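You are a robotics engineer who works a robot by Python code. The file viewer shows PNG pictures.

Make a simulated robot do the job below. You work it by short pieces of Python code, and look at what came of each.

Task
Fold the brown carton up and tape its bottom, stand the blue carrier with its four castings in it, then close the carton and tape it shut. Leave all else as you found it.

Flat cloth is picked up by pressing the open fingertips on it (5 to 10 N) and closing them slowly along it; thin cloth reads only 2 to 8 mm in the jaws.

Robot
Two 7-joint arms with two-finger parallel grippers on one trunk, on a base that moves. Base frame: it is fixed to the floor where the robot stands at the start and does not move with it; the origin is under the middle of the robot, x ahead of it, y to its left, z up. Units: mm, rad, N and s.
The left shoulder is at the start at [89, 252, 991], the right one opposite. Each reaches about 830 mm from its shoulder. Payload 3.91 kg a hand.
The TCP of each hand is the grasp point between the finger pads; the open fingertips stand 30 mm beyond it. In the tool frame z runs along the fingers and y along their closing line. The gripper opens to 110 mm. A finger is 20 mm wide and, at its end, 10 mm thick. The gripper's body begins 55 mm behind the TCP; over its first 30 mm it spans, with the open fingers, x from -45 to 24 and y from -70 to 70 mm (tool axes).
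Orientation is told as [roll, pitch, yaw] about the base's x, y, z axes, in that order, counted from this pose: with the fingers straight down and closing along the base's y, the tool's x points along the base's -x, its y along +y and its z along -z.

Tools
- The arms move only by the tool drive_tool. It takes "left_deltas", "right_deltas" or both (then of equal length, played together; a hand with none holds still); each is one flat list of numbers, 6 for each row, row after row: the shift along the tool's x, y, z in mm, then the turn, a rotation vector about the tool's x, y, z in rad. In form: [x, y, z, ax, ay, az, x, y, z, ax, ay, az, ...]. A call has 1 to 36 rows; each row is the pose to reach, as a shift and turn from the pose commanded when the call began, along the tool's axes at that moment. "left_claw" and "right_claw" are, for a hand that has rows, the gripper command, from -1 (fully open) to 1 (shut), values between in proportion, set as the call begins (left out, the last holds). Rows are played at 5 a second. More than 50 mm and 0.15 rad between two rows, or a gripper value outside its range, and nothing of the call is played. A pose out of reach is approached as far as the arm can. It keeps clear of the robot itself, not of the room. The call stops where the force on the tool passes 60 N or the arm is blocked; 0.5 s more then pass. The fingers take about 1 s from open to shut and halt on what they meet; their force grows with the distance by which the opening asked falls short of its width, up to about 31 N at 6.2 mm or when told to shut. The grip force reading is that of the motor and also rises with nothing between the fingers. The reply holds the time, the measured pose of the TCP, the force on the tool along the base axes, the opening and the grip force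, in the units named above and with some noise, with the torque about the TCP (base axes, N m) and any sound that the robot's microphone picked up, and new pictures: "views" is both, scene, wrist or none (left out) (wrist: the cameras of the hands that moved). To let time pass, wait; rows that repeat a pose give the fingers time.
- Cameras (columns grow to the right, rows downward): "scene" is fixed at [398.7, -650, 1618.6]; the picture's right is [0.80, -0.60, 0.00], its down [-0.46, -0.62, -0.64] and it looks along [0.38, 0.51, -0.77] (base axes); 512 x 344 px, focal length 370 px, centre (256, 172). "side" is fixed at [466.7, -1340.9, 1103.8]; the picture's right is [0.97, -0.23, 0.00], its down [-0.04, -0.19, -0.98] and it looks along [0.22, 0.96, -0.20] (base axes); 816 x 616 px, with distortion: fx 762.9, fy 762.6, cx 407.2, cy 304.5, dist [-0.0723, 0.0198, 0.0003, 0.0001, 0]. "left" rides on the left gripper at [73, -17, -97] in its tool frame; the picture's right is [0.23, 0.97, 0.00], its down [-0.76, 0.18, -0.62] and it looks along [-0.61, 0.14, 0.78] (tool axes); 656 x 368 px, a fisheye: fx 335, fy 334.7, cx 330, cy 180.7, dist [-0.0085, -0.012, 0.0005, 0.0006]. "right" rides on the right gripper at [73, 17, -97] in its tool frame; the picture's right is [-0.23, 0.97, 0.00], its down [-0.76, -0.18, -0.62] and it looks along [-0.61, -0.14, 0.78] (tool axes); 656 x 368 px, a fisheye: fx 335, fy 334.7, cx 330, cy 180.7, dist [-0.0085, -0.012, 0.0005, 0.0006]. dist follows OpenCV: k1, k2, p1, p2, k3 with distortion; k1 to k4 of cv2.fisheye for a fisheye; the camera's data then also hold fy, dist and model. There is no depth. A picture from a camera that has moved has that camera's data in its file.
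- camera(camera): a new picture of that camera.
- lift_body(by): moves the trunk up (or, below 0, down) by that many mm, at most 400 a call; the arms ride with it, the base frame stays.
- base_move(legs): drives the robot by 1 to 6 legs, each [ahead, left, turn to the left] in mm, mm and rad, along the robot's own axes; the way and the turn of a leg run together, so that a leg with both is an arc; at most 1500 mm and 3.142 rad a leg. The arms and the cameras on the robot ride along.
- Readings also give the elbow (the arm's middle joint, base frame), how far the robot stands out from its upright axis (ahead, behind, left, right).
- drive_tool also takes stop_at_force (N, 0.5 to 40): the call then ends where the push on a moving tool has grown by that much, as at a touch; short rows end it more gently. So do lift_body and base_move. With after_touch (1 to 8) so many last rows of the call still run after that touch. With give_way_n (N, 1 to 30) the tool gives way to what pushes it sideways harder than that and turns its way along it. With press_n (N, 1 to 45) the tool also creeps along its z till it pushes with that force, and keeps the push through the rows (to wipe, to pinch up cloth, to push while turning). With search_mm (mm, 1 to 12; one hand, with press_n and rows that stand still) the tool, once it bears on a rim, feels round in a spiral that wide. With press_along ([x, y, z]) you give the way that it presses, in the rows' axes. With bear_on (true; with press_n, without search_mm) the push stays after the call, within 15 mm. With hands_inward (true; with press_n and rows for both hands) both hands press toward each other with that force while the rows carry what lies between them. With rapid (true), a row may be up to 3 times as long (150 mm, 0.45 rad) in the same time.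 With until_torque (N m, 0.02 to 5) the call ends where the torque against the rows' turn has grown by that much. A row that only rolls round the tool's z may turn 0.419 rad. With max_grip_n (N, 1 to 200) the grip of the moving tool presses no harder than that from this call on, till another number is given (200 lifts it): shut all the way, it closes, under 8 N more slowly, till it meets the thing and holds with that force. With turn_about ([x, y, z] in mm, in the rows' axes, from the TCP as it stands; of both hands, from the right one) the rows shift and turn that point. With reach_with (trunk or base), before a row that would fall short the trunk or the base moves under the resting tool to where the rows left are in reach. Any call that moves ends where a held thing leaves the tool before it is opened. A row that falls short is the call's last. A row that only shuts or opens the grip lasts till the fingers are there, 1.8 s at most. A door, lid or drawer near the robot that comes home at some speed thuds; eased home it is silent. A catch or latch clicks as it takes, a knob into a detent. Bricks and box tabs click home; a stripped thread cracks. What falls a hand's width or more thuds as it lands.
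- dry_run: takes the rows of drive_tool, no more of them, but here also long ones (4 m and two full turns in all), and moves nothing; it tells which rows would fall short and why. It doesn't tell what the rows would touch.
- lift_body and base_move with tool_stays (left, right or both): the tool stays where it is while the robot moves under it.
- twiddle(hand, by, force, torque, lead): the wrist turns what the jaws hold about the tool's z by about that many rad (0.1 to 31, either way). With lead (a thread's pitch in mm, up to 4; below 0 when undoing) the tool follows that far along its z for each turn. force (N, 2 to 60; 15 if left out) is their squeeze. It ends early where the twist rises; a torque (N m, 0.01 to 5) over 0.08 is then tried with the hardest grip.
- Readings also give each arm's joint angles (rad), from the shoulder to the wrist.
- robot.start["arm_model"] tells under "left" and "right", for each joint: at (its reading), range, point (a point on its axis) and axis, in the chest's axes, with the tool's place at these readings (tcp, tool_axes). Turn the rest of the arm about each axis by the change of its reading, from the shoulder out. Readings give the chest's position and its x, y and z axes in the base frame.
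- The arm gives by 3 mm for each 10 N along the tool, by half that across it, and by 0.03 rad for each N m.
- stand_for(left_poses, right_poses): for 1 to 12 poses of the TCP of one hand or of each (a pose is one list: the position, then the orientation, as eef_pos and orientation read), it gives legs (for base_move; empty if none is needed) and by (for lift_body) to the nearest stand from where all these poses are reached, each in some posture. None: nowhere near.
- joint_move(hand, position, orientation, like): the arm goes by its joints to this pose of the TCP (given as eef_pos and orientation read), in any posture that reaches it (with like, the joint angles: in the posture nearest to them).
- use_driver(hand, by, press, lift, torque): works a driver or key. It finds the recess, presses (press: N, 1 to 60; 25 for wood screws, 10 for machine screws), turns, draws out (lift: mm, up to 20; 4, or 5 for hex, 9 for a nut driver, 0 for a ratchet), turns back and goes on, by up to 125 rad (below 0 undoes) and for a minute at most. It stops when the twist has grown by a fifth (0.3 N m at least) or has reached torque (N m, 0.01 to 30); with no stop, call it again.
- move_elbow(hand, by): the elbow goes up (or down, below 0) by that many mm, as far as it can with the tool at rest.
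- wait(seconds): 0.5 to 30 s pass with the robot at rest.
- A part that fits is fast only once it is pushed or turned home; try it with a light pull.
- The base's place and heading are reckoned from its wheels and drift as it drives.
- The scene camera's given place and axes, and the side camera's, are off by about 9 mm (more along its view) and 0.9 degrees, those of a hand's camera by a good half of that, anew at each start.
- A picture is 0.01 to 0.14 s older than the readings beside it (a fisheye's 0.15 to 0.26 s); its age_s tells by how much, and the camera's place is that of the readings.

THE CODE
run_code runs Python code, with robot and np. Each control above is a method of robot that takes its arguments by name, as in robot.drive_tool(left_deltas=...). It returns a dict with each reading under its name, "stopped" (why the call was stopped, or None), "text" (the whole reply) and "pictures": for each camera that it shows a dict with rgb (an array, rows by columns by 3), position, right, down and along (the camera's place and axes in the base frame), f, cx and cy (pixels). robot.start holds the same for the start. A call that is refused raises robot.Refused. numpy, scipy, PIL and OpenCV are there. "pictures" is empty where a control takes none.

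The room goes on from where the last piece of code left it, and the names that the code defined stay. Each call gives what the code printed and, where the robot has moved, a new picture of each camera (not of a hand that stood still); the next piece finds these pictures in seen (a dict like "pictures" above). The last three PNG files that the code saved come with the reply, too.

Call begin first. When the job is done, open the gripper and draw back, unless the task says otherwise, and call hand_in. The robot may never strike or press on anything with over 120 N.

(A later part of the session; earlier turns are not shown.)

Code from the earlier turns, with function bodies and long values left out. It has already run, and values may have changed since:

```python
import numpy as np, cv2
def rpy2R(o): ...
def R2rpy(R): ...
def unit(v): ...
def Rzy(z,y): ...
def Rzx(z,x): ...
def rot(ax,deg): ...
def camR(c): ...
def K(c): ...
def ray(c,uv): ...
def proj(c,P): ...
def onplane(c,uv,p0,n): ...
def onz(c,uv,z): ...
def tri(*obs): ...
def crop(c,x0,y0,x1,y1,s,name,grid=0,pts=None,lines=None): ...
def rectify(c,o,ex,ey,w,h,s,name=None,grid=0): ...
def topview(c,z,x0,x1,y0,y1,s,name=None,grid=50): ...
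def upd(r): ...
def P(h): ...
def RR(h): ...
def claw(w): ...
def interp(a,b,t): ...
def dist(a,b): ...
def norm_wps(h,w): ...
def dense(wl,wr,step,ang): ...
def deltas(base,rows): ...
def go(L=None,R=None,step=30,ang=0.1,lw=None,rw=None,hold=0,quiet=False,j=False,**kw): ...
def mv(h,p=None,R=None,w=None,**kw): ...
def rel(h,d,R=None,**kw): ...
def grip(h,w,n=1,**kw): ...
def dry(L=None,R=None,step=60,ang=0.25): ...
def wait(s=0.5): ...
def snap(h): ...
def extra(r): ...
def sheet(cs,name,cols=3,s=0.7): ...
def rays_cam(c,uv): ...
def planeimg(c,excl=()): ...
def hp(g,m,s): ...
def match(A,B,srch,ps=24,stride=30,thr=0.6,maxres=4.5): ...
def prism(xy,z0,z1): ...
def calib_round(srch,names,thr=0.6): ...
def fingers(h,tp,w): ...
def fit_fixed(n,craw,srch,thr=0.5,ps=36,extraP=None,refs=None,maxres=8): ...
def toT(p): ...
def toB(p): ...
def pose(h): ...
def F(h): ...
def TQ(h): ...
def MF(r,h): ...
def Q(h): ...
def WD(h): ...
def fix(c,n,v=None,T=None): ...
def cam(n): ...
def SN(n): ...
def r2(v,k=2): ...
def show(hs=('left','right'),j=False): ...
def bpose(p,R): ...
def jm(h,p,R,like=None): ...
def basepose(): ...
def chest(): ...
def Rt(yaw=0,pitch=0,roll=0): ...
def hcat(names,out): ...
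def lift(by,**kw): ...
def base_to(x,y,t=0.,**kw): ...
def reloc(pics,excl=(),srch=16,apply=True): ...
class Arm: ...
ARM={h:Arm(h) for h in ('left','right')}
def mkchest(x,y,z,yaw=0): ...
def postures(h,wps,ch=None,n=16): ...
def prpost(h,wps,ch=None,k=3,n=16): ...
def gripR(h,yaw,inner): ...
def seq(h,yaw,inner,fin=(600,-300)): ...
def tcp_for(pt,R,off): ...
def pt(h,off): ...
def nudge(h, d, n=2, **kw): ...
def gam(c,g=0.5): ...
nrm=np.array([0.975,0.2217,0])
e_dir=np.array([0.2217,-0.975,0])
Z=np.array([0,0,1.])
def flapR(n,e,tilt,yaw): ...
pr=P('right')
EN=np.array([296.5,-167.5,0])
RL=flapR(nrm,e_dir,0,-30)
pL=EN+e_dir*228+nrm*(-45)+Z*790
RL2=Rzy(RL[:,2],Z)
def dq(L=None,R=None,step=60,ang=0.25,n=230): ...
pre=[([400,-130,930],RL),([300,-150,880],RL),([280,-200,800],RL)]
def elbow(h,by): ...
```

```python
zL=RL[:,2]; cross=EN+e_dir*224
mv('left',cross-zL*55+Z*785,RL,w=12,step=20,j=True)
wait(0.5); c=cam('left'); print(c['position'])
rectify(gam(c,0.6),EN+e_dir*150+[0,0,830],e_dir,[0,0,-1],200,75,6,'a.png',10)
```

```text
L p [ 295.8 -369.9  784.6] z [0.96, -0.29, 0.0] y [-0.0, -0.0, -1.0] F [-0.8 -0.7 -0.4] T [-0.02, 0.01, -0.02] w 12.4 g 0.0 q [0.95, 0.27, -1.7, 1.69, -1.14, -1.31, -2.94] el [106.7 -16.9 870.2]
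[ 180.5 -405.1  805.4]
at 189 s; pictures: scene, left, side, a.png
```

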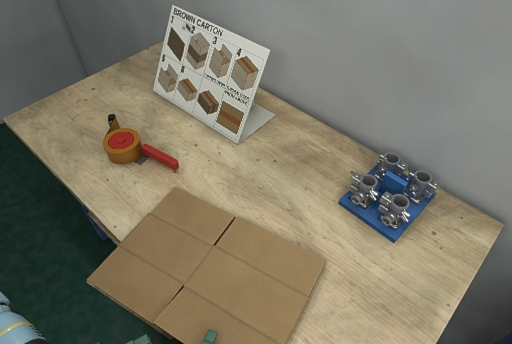

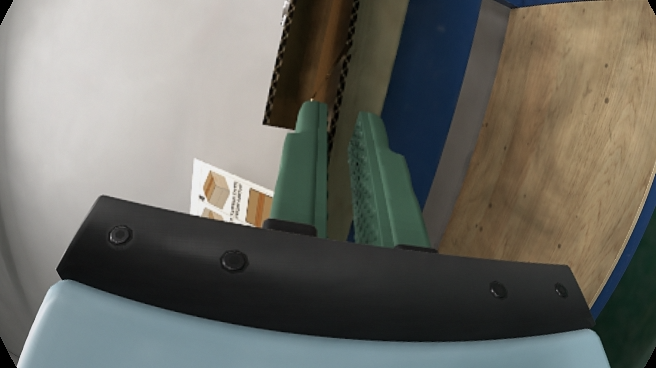

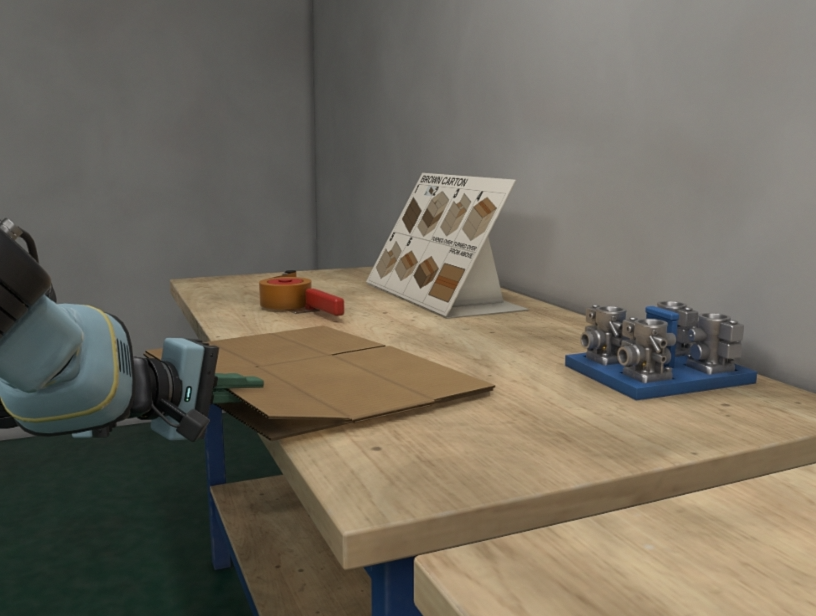

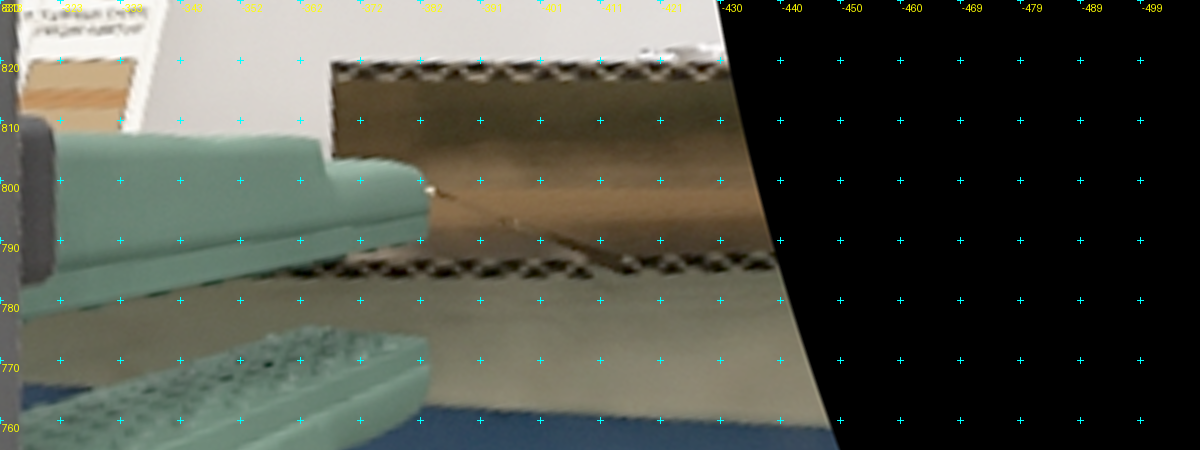

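```python
RL=flapR(nrm,e_dir,0,-19); zL=RL[:,2]; cross=EN+e_dir*217+Z*784.5
print(dq(L=[(cross-zL*50,RL),(cross+zL*24,RL)],step=20))
mv('left',cross-zL*50,RL,step=10,hold=1,quiet=True)
mv('left',cross-zL*45,RL,step=10,hold=1)
r=mv('left',cross+zL*24,RL,step=4,stop_at_force=3,j=True)
wait(0.5); c=cam('left'); crop(gam(c,0.6),220,0,460,260,3,'a.png')
```

```text
[5 rows] every row is in reach
L p [ 299.2 -374.6  785.5] z [0.99, -0.1, -0.0] y [-0.0, -0.0, -1.0] F [ 0.3 -0.4 -0.7] T [0.02, -0.01, 0.03] w 12.4 g 0.1
L p [ 368.4 -382.5  785.4] z [0.99, -0.11, 0.0] y [0.0, 0.0, -1.0] F [-0.5  0.2  0.1] T [-0.01, -0.02, 0.0] w 12.4 g 0.0 q [0.98, 0.11, -1.57, 1.44, -1.06, -1.34, -2.93] el [123.7 -71.9 874.3]
at 195 s; pictures: scene, left, side, a.png
```

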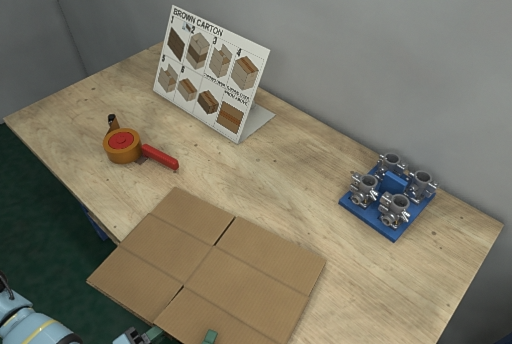

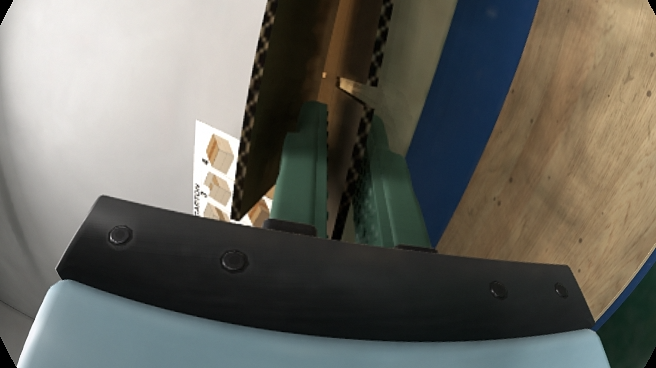

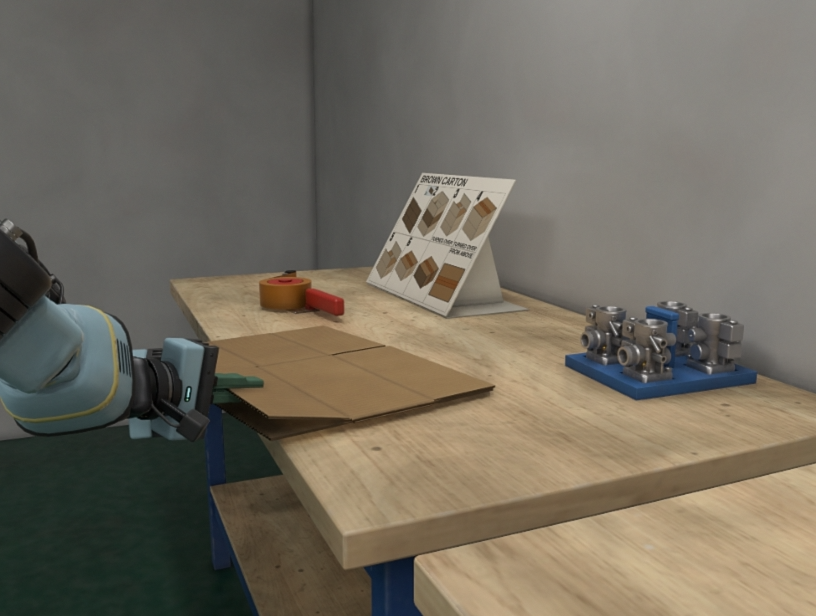

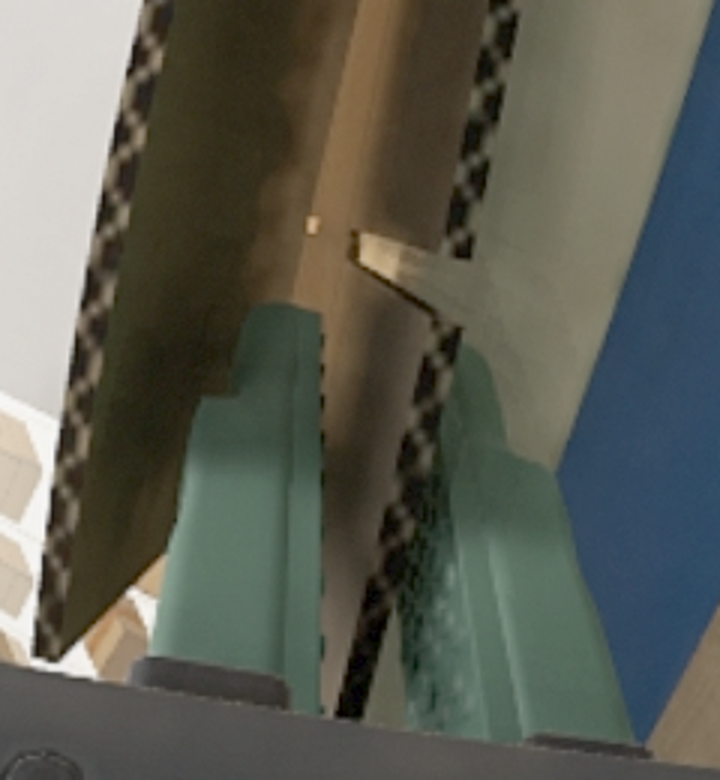

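```python
grip('left',0,n=4)
WW=208.
pR0,RR0=pose('right'); ph0=np.radians(2)
def arc(ph): a=np.radians(ph); return pR0-e_dir*WW*(np.cos(ph0)-np.cos(a))+Z*WW*(np.sin(a)-np.sin(ph0))
print(dq(R=[(arc(p),RR0) for p in (15,30,45,60)],step=30))
for ph in (8,16,30):
    mv('right',arc(ph),RR0,step=8,stop_at_force=15,quiet=True); r=wait(0.6); print(ph,P('right'),'R',MF(r,'right'),r2(TQ('right')),'L',MF(r,'left'),r2(TQ('left')),WD('left'),WD('right'))
```

```text
L p [ 368.2 -382.3  785.1] z [0.99, -0.11, -0.0] y [-0.0, 0.0, -1.0] F [ 0.6 -1.1  1.3] T [0.06, 0.19, -0.02] w 2.8 g 30.9
[8 rows] every row is in reach
8 [ 395.1 -482.1  834.9] R [ 1.5 -1.5 -0.9] [-0.04, -0.18, -0.07] L [-1.6  1.3  0.2] [0.03, 0.01, -0.06] 2.8 2.8
16 [ 395.4 -475.6  861.8] R [ 0.6 -3.5 -0.6] [-0.04, -0.13, 0.0] L [-0.7  3.   0.6] [-0.03, 0.0, -0.03] 2.8 2.8
30 [ 390.5 -454.   910.3] R [ 2.5 -3.  -0.2] [-0.17, -0.21, -0.21] L [-2.4  3.1 -0.1] [-0.09, 0.01, -0.02] 2.8 2.8
at 204 s; pictures: scene, right, left, side
```

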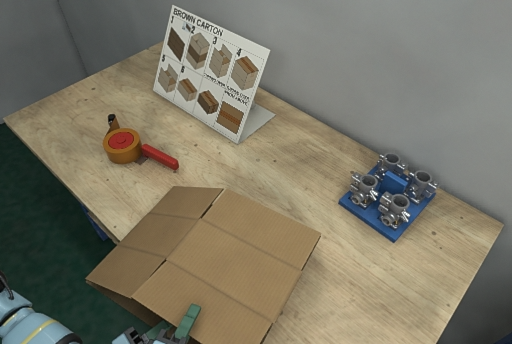

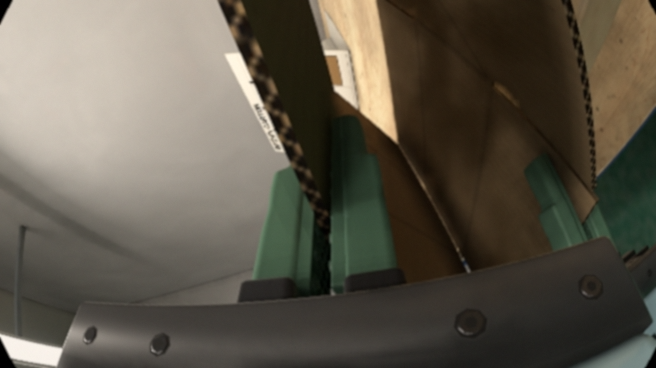

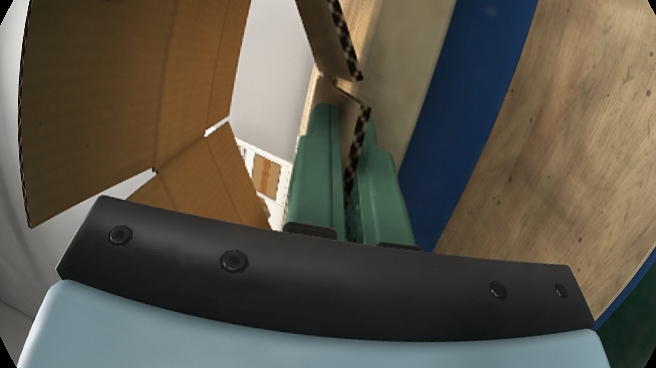

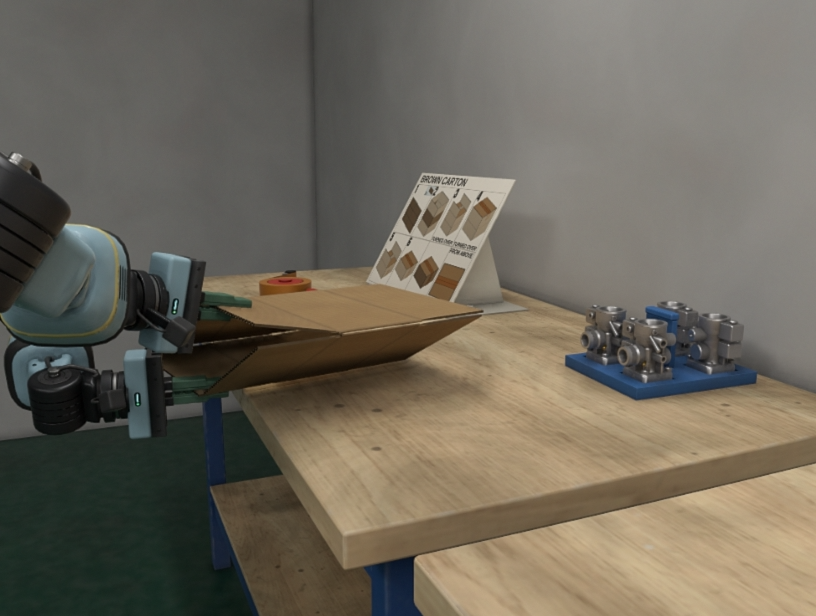

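```python
def about(p,R,c,ax,deg): Q_=rot(ax,deg); return np.array(c)+Q_@(p-np.array(c)),Q_@R
nf=nrm*np.cos(np.radians(14))-Z*np.sin(np.radians(14))
hinge0=pR0+RR0[:,2]*30+nf*48
pS,RS=about(pR0,RR0,hinge0,e_dir,12); print(pR0,pS,r2(RS[:,1]))
pR0,RR0=pS,RS
mv('right',[(arc(38),RR0),(arc(46),RR0)],step=8,ang=0.04,stop_at_force=15); r=wait(0.6); print('R',MF(r,'right'),r2(TQ('right')),'L',MF(r,'left'),r2(TQ('left')))
RL=flapR(nrm,e_dir,0,-28)
tgt=EN+e_dir*95+nrm*30+Z*784.5
print(dq(L=[(tgt,RL)],step=20))
grip('left',9,n=3)
mv('left',tgt,RL,step=6,ang=0.03,stop_at_force=6,j=True); show('right')
```

```text
[ 395.8 -482.2  812.9] [ 393.7 -482.7  796.9] [-0.01, -0.0, -1.0]
R p [ 379.8 -421.1  938.4] z [0.9, 0.43, -0.02] y [-0.02, -0.01, -1.0] F [ 1.  -2.4 -0.2] T [-0.29, 0.01, -0.23] w 2.8 g 30.9
R [ 0.7 -1.9 -0.2] [-0.29, -0.04, -0.25] L [-1.  2. -0.] [-0.16, 0.07, 0.21]
[7 rows] every row is in reach
L p [ 368.2 -382.4  785.5] z [0.99, -0.11, 0.01] y [0.01, 0.0, -1.0] F [-0.6 -0.8  0.7] T [0.02, -0.01, 0.0] w 10.1 g 0.8
L p [ 347.2 -252.3  783.8] z [0.97, -0.26, -0.0] y [-0.0, -0.0, -1.0] F [-0.  -1.3  1.9] T [-0.0, -0.09, -0.02] w 10.2 g 1.3 q [1.01, 0.57, -1.64, 1.8, -1.13, -1.2, -2.79] el [111.   76.4 907.1]
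R p [ 379.5 -421.   938.9] z [0.9, 0.43, -0.03] y [-0.03, -0.01, -1.0] F [ 0.5  1.6 -2.5] T [-0.29, 0.23, 0.02] w 2.8 g 31.0
at 214 s; pictures: scene, right, left, side
```

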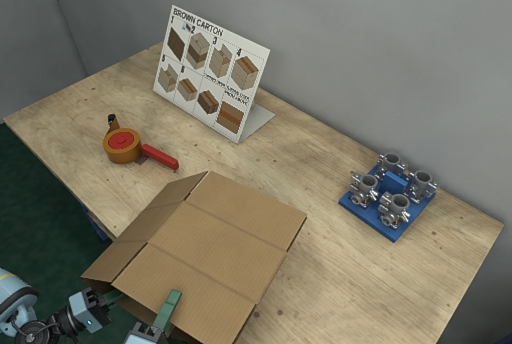

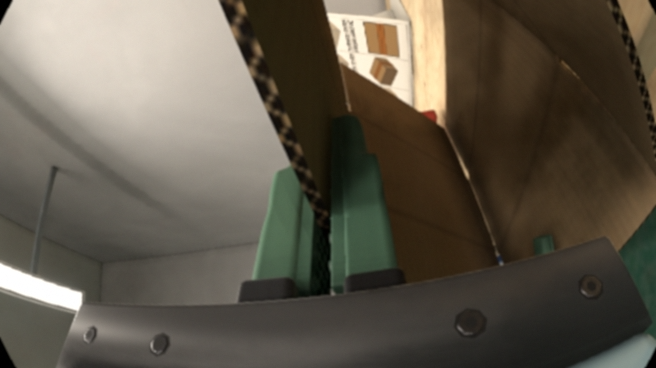

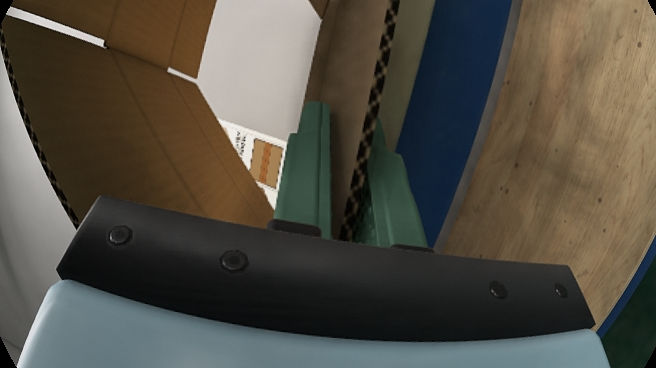

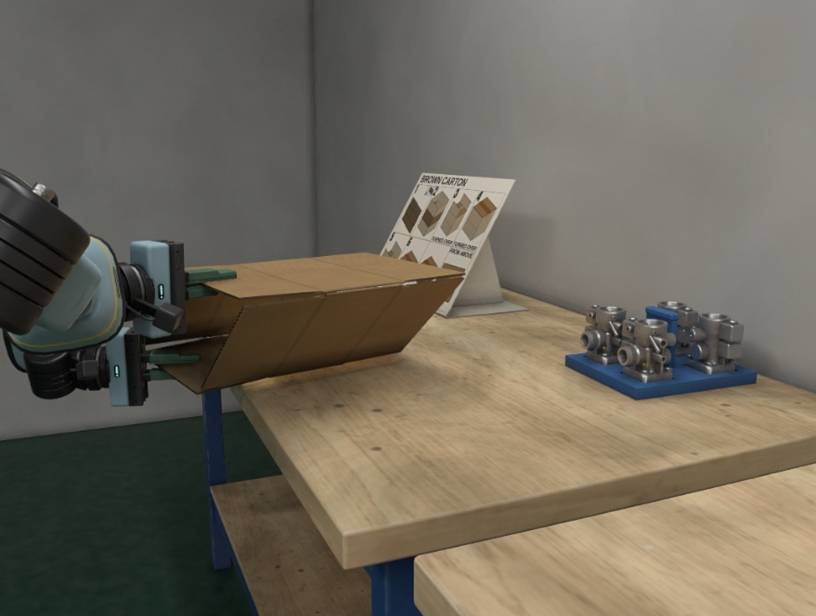

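```python
grip('left',0,n=4); r=wait(0.6); print('R',MF(r,'right'),r2(TQ('right')),'L',MF(r,'left'),r2(TQ('left')))
s=cam('scene'); d=cam('side')
crop(s,60,150,330,344,4,'a.png',grid=20); crop(d,130,230,490,410,4,'b.png',grid=20)
```

```text
L p [ 346.  -253.7  785.5] z [0.97, -0.26, 0.0] y [0.0, -0.0, -1.0] F [ 0.7 -3.5  2.8] T [0.03, -0.18, 0.02] w 3.1 g 30.9
R [ 0.   2.8 -4.8] [-0.28, 0.3, -0.1] L [-0.1 -2.8  2.9] [-0.02, -0.19, 0.0]
at 216 s; pictures: scene, left, side, a.png, b.png
```

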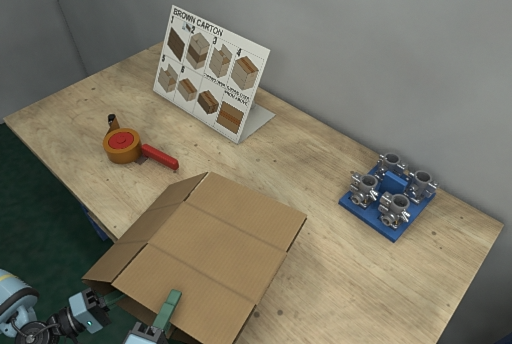

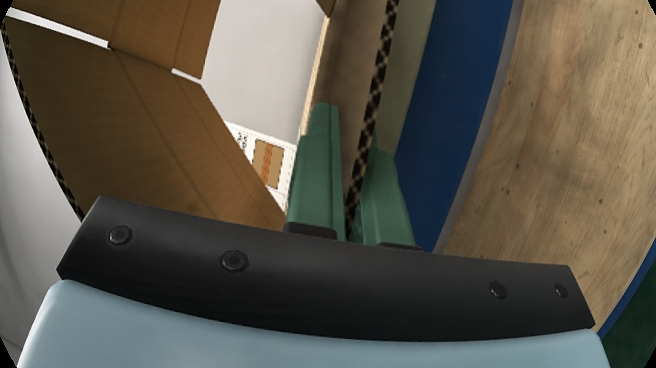

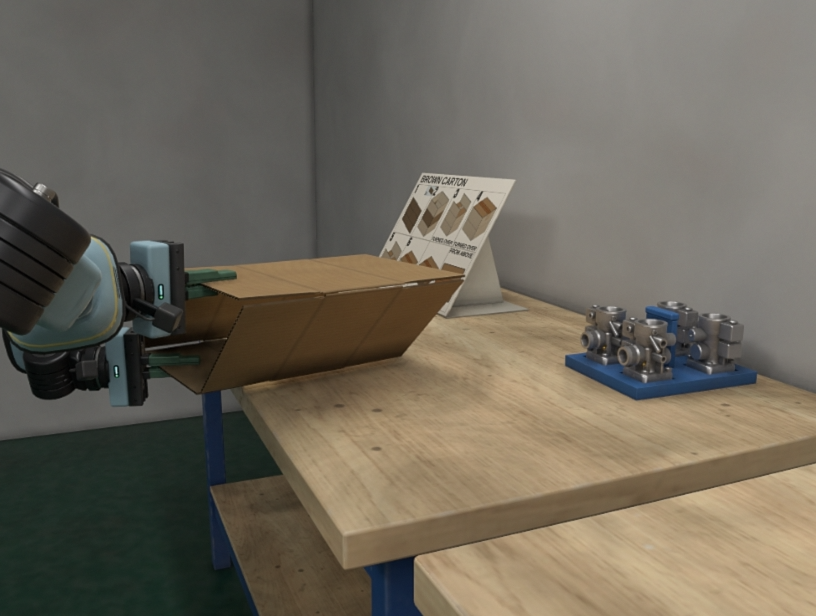

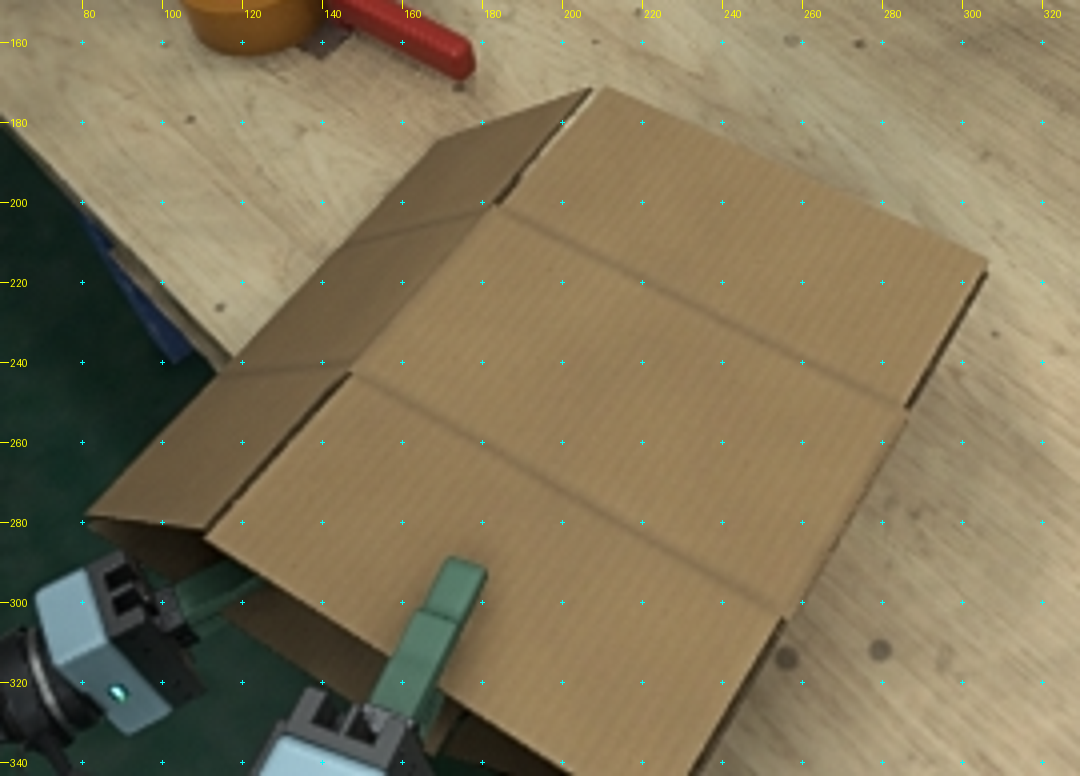

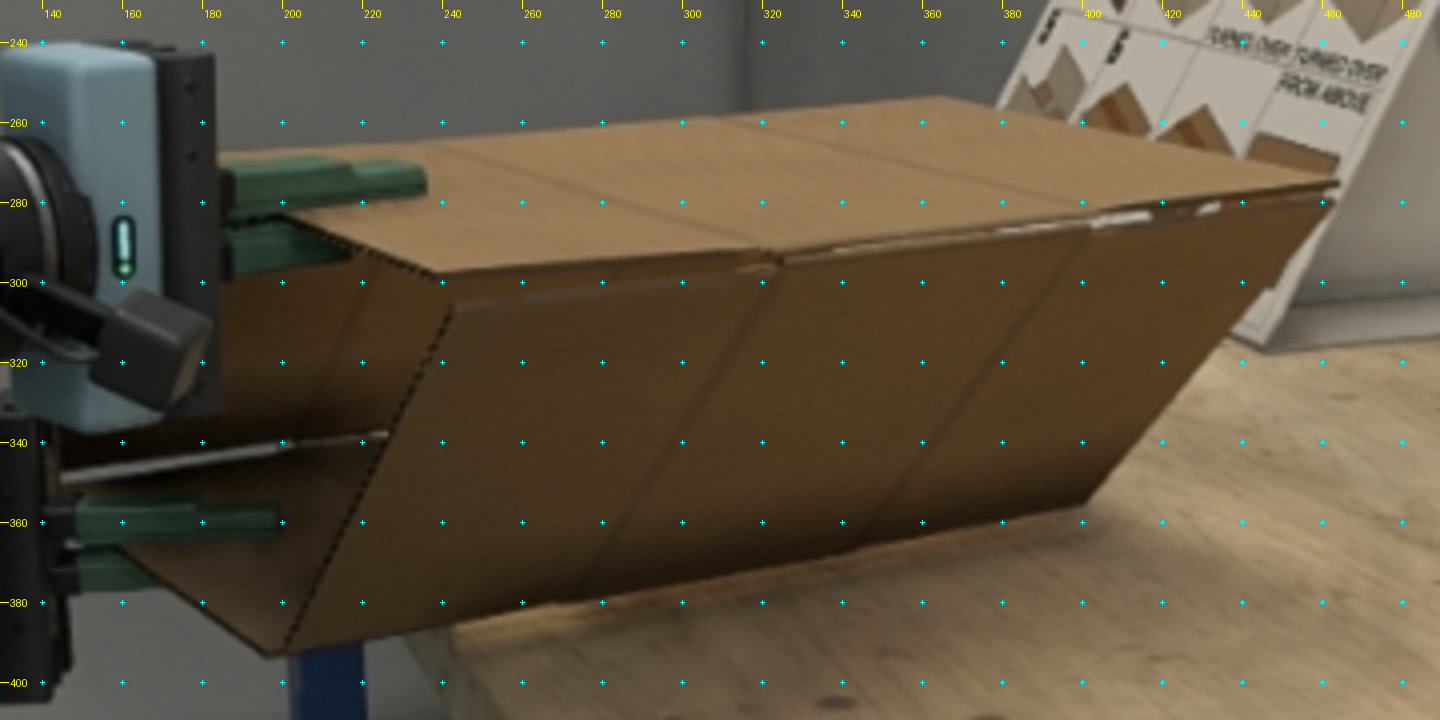

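```python
phi=46.
def radial(ph): a=np.radians(ph); return e_dir*np.cos(a)+Z*np.sin(a)
def open_to(target,stepd=9):
    global phi
    while abs(target-phi)>0.1:
        r=wait(0.5); fR,fL=MF(r,'right'),MF(r,'left'); f=(fR-fL)/2
        ur=radial(phi); ut=radial(phi+90)
        print('phi %.0f'%phi,P('right'),'radial %.1f tang %.1f n %.1f'%(f@ur,f@ut,f@nrm),'T',r2(TQ('right')),WD('left'),WD('right'))
        nx=phi+np.clip(target-phi,-stepd,stepd)
        d=WW*(radial(nx)-radial(phi))+np.clip(0.45*(f@ur),-3,3)*radial(nx)+np.clip(0.3*(f@nrm),-1.5,1.5)*nrm
        r=nudge('right',d,3,stop_at_force=14)
        if r['stopped'] or 'reach' in r['text']: show(j=True); return
        phi=nx
    r=wait(0.5); f=(MF(r,'right')-MF(r,'left'))/2; print('phi %.0f'%phi,'radial %.1f tang %.1f n %.1f'%(f@radial(phi),f@radial(phi+90),f@nrm))
p_=P('right'); print(dq(R=[(p_+WW*(radial(a)-radial(46)),None) for a in (60,75,90,105,120,130)],step=30))
open_to(91); show(j=True)
```

```text
[12 rows] every row is in reach
phi 46 [ 378.6 -420.1  937.2] radial -4.6 tang -0.7 n 0.5 T [-0.28, 0.29, -0.09] 3.1 2.8
phi 55 [ 373.4 -394.7  958.5] radial -2.6 tang -0.9 n 0.1 T [-0.32, 0.3, -0.01] 3.1 2.8
phi 64 [ 364.9 -366.8  974.6] radial -0.5 tang -1.3 n 1.0 T [-0.29, 0.08, -0.02] 3.1 2.8
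phi 73 [ 359.5 -338.1  988.6] radial -0.0 tang -1.5 n 0.3 T [-0.29, 0.07, 0.03] 3.1 2.8
phi 82 [ 351.3 -306.5  994. ] radial 0.4 tang -1.3 n 0.6 T [-0.19, -0.03, 0.02] 3.1 2.8
phi 91 radial 1.6 tang -1.0 n -1.1
L p [ 345.9 -253.1  783.7] z [0.97, -0.26, -0.01] y [-0.01, -0.0, -1.0] F [0.9 1.1 0. ] T [0.0, 0.13, -0.05] w 3.1 g 31.2 q [1.01, 0.56, -1.64, 1.8, -1.12, -1.2, -2.79] el [109.5  73.5 907.1]
R p [ 343.9 -273.9  997.1] z [0.9, 0.43, 0.0] y [-0.0, 0.01, -1.0] F [-1.2 -0.6  3.9] T [-0.13, -0.26, 0.03] w 2.8 g 30.9 q [1.56, 0.31, -1.74, 2.16, -0.52, -1.44, 0.01] el [ 245.3 -658.5 1015.5]
at 228 s; pictures: scene, right, side
```

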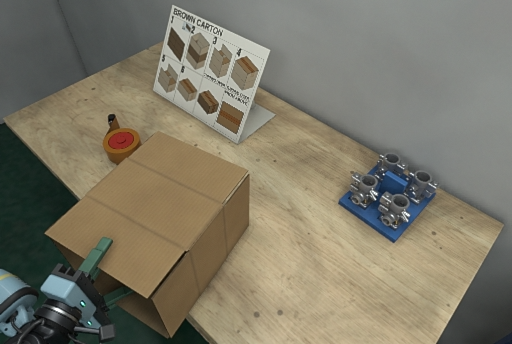

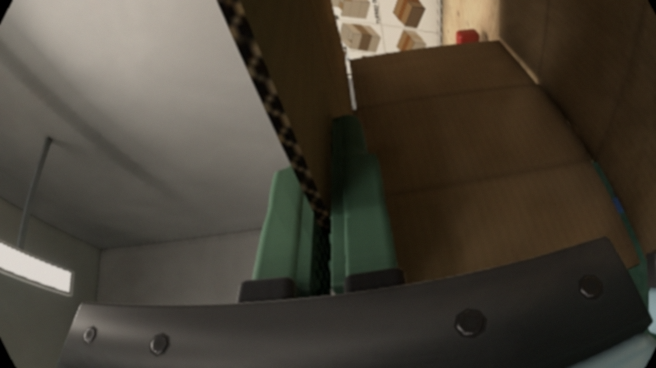

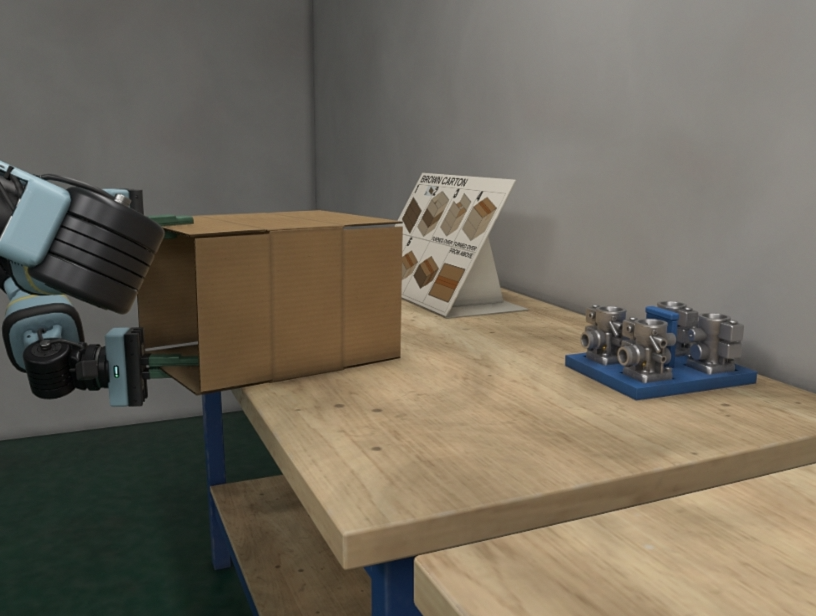

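```python
open_to(118,9); print('back'); open_to(90,7)
```

```text
phi 91 [ 343.9 -273.9  997.1] radial 1.6 tang -1.2 n -1.0 T [-0.14, -0.26, 0.03] 3.1 2.8
phi 100 [ 337.7 -242.6  994.4] radial 1.3 tang -1.2 n -1.4 T [-0.14, -0.28, -0.01] 3.1 2.9
phi 109 [ 328.6 -211.   986.7] radial 1.5 tang -0.9 n -1.3 T [-0.13, -0.25, -0.04] 3.1 2.9
phi 118 radial 1.8 tang -0.1 n -1.1
back
phi 118 [ 320.9 -181.7  975.3] radial 2.4 tang -0.3 n -1.1 T [-0.11, -0.33, -0.03] 3.1 2.9
phi 111 [ 327.8 -204.4  985.3] radial 0.6 tang -0.1 n -0.4 T [-0.14, -0.08, 0.02] 3.1 2.6
phi 104 [ 333.5 -228.4  992.8] radial -0.0 tang -0.1 n 0.2 T [-0.18, -0.02, 0.03] 3.1 2.6
phi 97 [ 340.3 -252.3  998. ] radial -0.7 tang -0.0 n 0.2 T [-0.19, 0.07, 0.0] 3.1 2.6
phi 90 radial -0.4 tang -0.1 n 0.6
at 243 s; pictures: scene, right, side
```

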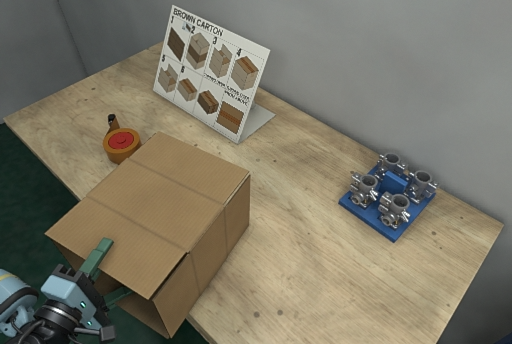

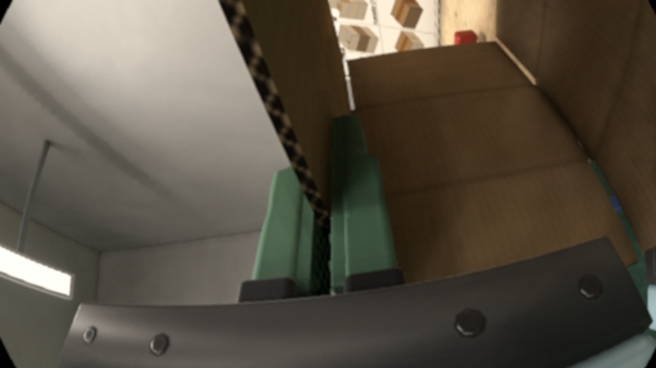

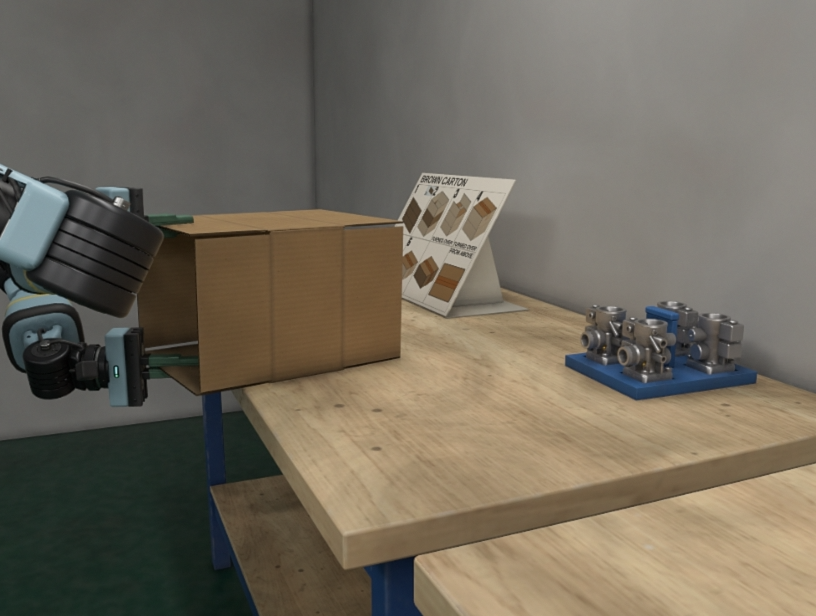

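```python
grip('right',22,n=3)
Rn=flapR(nrm,e_dir,0,25)
mv('right',P('right')+e_dir*95+nrm*2,Rn,step=8,ang=0.04,stop_at_force=5,j=True)
wait(0.8); s=cam('scene'); d=cam('side')
crop(s,30,115,270,344,4,'a.png',grid=20); crop(d,130,190,430,410,4,'b.png',grid=20)
```

```text
R p [ 344.4 -276.5  998.3] z [0.9, 0.43, -0.02] y [-0.02, 0.0, -1.0] F [0.6 0.3 0.6] T [-0.01, -0.01, 0.0] w 22.2 g 0.0
R p [ 367.3 -369.4  997.3] z [0.79, 0.61, 0.01] y [-0.0, 0.01, -1.0] F [-0.9 -0.6  0.3] T [-0.03, -0.01, -0.04] w 22.2 g 0.1 q [1.65, 0.74, -1.78, 2.27, -0.61, -0.95, 0.21] el [ 194.1 -785.8 1062. ]
at 249 s; pictures: scene, right, side, a.png, b.png
```

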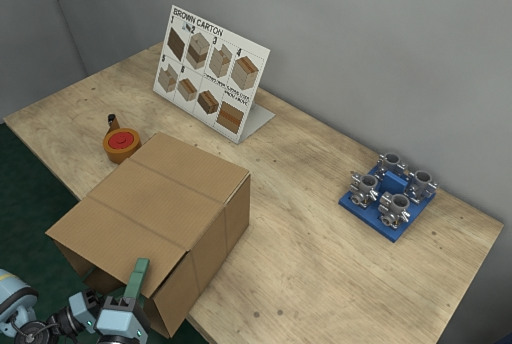

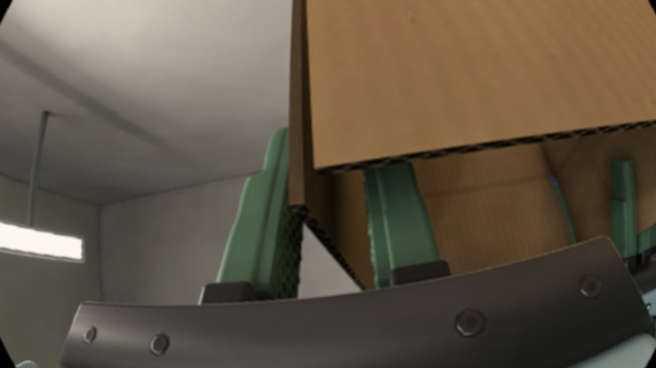

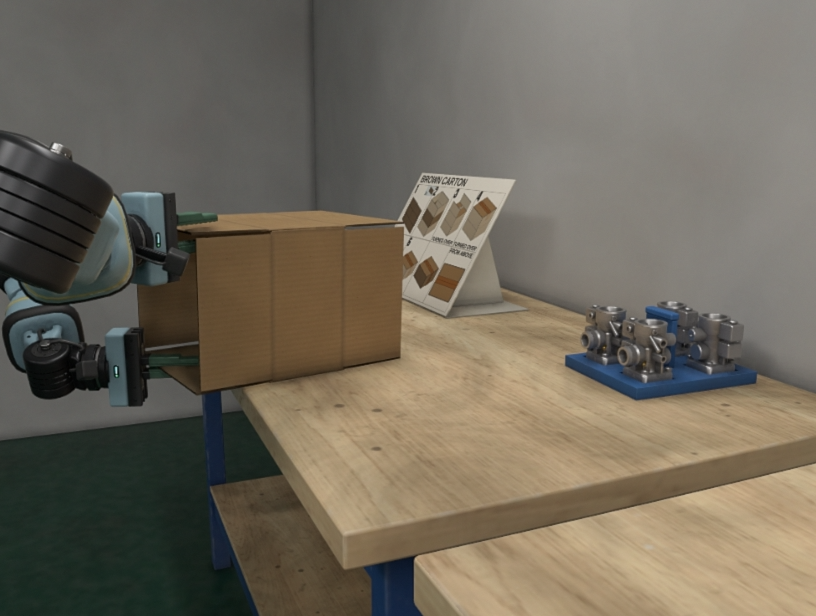

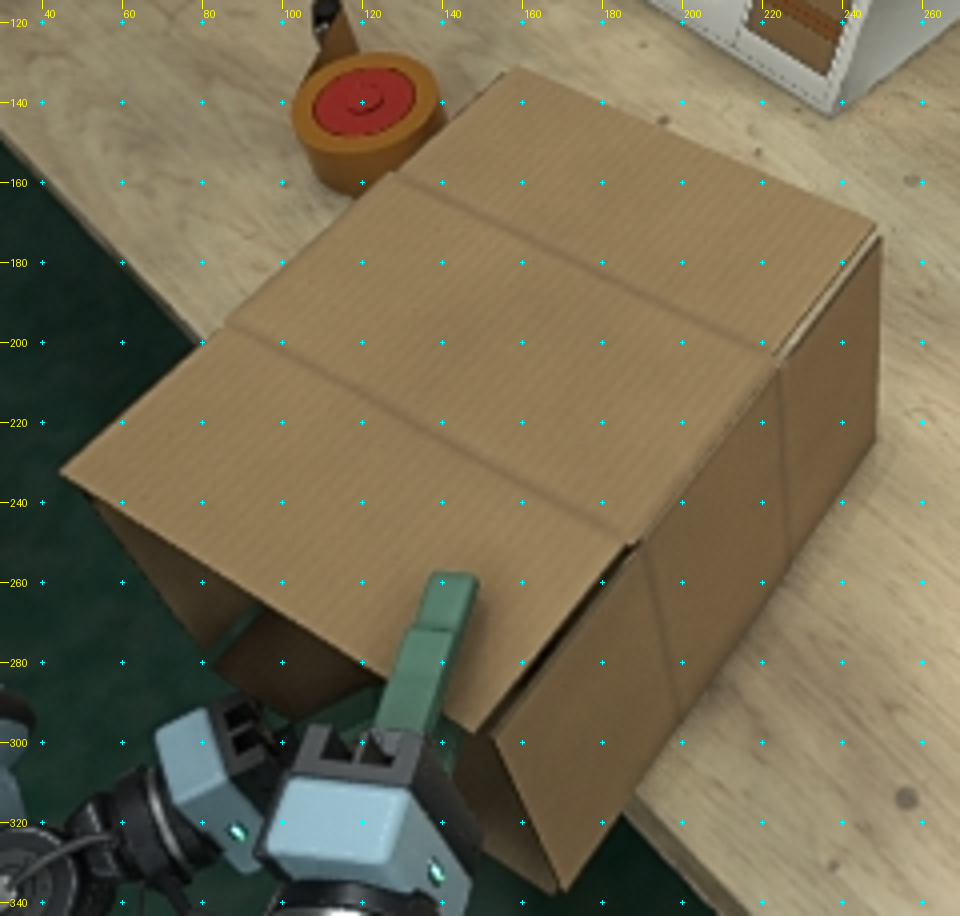

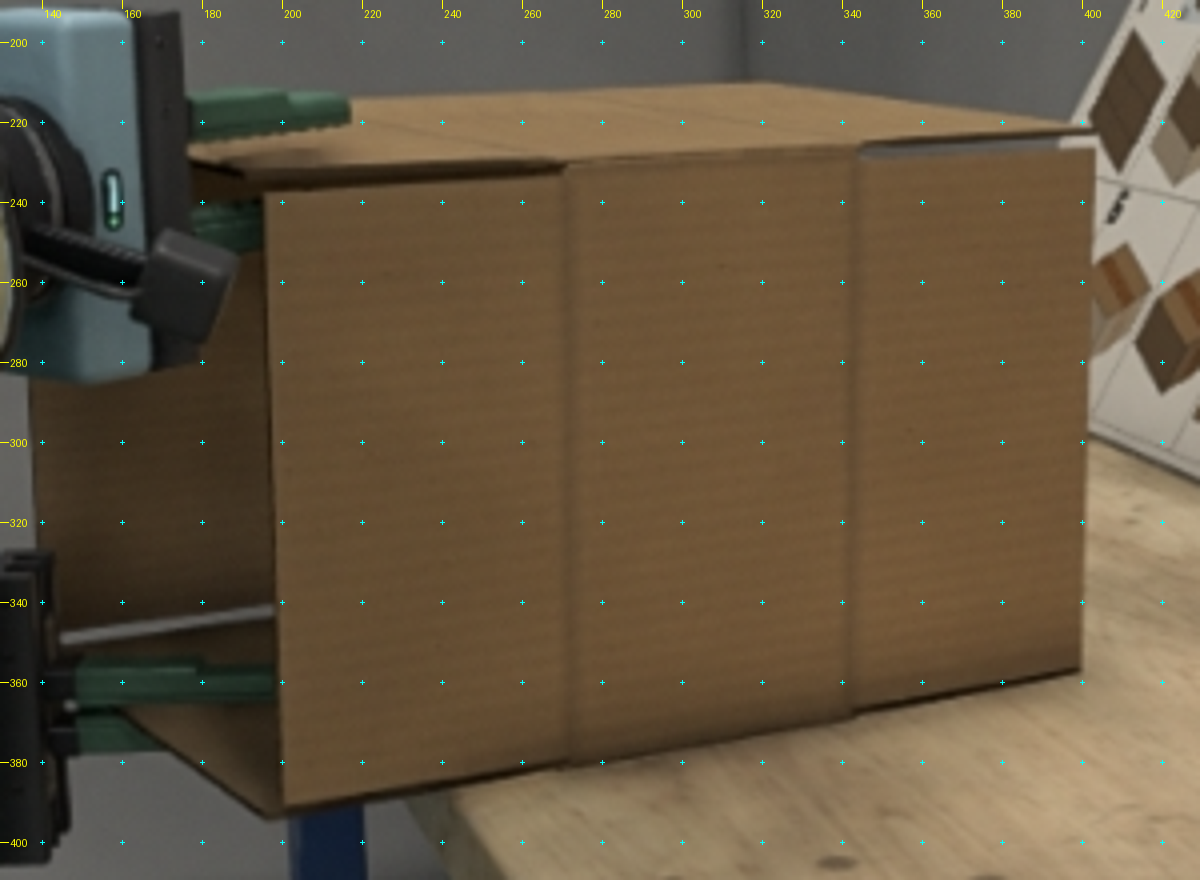

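```python
cor={'top far L':((158,131.5),(321,210)),'top far R':((248.5,171),(403,221.5)),'top near R':((148,297.5),(191,232)),'Rflap near top':((153,299),(195.5,237.5)),'Rflap near bot':((170,337),(200,390.5)),
'Rflap far top':((250,174),(403,226.5)),'Rflap far bot':((248.5,224.5),(399.5,356.5)),'wall near top':((188,251),(271,231)),'wall far top':((224,205),(344,226)),'wall near bot':((199.5,294),(272,381)),'wall far bot':((227,254),(342.5,368.5))}
C={}
for k,(a,b) in cor.items(): C[k],e=tri((s,a),(d,b)); print(k,C[k],e)
print('TL near',onz(s,(44.5,232),998))
grip('right',0,n=4); r=wait(0.6); print('R',MF(r,'right'),r2(TQ('right')),'L',MF(r,'left'),r2(TQ('left')))
```

```text
top far L [616.2 -83.3 994.5] [1.8 1.8]
top far R [ 674.4 -330.5  994.7] [0.6 0.6]
top near R [ 351.9 -407.1 1000.4] [0.1 0.1]
Rflap near top [ 356.7 -412.1  993.7] [0.2 0.2]
Rflap near bot [ 352.5 -406.8  788.9] [0.3 0.3]
Rflap far top [ 673.6 -334.7  987.9] [0.3 0.3]
Rflap far bot [ 670.2 -329.8  782.8] [0.3 0.3]
wall near top [ 457.9 -385.7  994.6] [2. 2.]
wall far top [ 572.9 -357.9  994.8] [0.6 0.6]
wall near bot [ 457.2 -378.3  781.9] [1.3 1.3]
wall far bot [ 571.4 -349.5  779.9] [1.8 1.8]
TL near [ 293. -157.  998.]
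R p [ 367.4 -369.2  996.9] z [0.79, 0.61, 0.0] y [-0.0, 0.0, -1.0] F [-0.3  0.1  0. ] T [-0.14, 0.06, -0.01] w 3.1 g 30.7
R [-0.   0.6  0. ] [-0.15, 0.05, 0.0] L [-0.1 -0.2  0.2] [0.01, 0.05, -0.02]
at 251 s; pictures: scene, right, side
```

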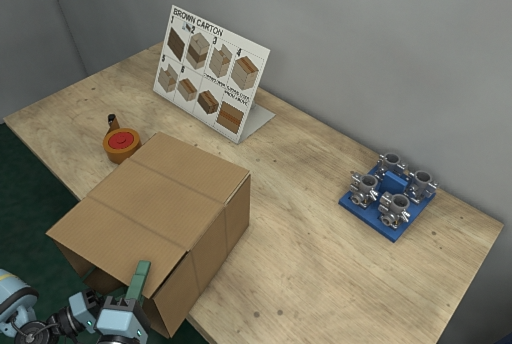

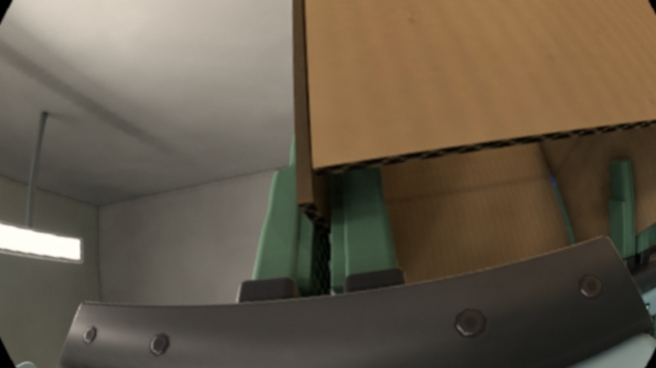

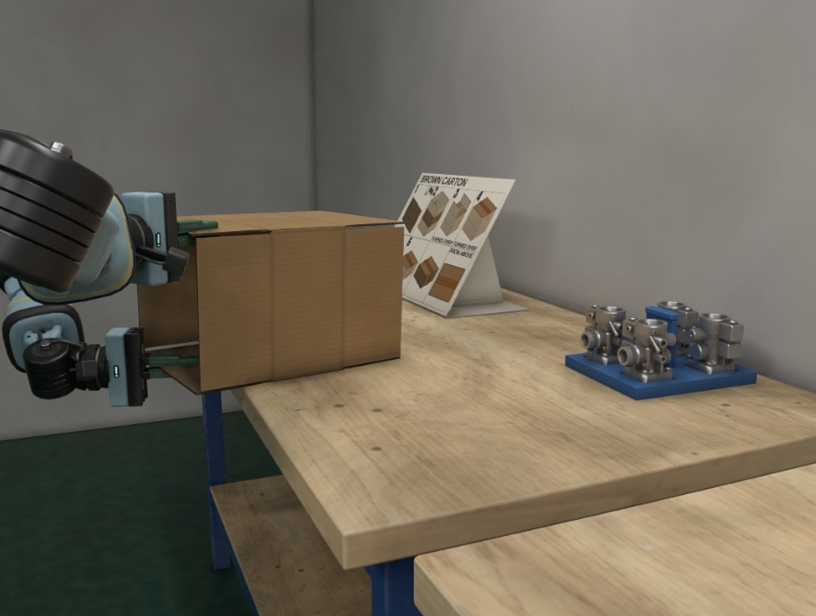

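```python
nT=unit([322.5,76.6,-5.7]); eT=unit(np.cross(nT,Z)); uT=np.cross(eT,nT)
TB=(np.array([483.3,-242,890.]),np.stack([nT,-eT,uT],1))
def relpose(T,h): p,R=pose(h); return T[1].T@(p-T[0]),T[1].T@R
REL={h:relpose(TB,h) for h in ('left','right')}
def hands(c,Rb): return {h:(np.array(c,float)+Rb@REL[h][0],Rb@REL[h][1]) for h in REL}
def tubepath(Ts,n=4):
    out={'left':[],'right':[]}; prev=TB
    for T in Ts:
        T=(np.array(T[0],float),T[1])
        for k in range(n):
            c,Rb=interp(prev,T,(k+1)/n); H=hands(c,Rb)
            for h in H: out[h].append(H[h])
        prev=T
    return out
print({h:REL[h][0] for h in REL})
Ts=[(TB[0]+[0,0,22],TB[1]),([570,-320,915],np.eye(3))]
w=tubepath(Ts,2); print(dq(L=w['left'],R=w['right']))
go(L=w['left'],R=w['right'],step=15,ang=0.05,stop_at_force=15); TB=(np.array(Ts[-1][0],float),Ts[-1][1])
def Ry(a): return rot([0,1,0],a)
Ts=[([575,-325,975],Ry(22)),([575,-330,1000],Ry(45)),([565,-330,1000],Ry(68)),([560,-330,965],Ry(90))]
w=tubepath(Ts,2)
for bx,cz in ((0,1166),(0,1240),(60,1240)):
    for h in w:
        A=ARM[h]; ch=mkchest(bx,-330,cz); q,e=A.ik(*pose(h),Q(h),ch); ww,mm,qs=A.track(w[h],q,ch); print(bx,cz,h,round(e),round(ww),r2(mm),r2(qs[-1]))
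```

```text
{'left': array([-134.4,   20.7, -108.3]), 'right': array([-143.8,  -97. ,  104.4])}
[4 rows] every row is in reach
L p [ 435.1 -300.2  807.9] z [0.88, -0.47, 0.01] y [0.01, -0.0, -1.0] F [-1.1  0.3  0.1] T [0.01, -0.09, 0.46] w 3.1 g 31.0
R p [ 426.4 -416.4 1020.4] z [0.91, 0.41, 0.02] y [0.02, 0.0, -1.0] F [-0.5 -1.  -3.1] T [-0.22, 0.2, -0.5] w 3.1 g 30.3
0 1166 left 0 243 [0.0, 7.0] [1.96, 0.76, -1.23, 2.04, 1.68, -1.33, -3.0]
0 1166 right 0 11 [0.0, 4.0] [2.08, 0.19, -1.21, 0.69, 1.69, -1.65, -1.02]
0 1240 left 0 519 [0.0, 7.0] [2.68, 1.12, -2.17, 2.14, 1.5, -0.99, -3.0]
0 1240 right 0 0 [0.11, 4.0] [1.91, 0.14, -1.4, 0.56, 1.82, -1.5, -1.15]
60 1240 left 0 229 [0.0, 4.0] [2.52, 0.74, -2.16, 2.18, 1.69, -0.76, -3.0]
60 1240 right 0 22 [0.0, 4.0] [1.73, 0.36, -1.12, 1.13, 1.58, -1.57, -0.83]
at 257 s; pictures: scene, right, left, side
```

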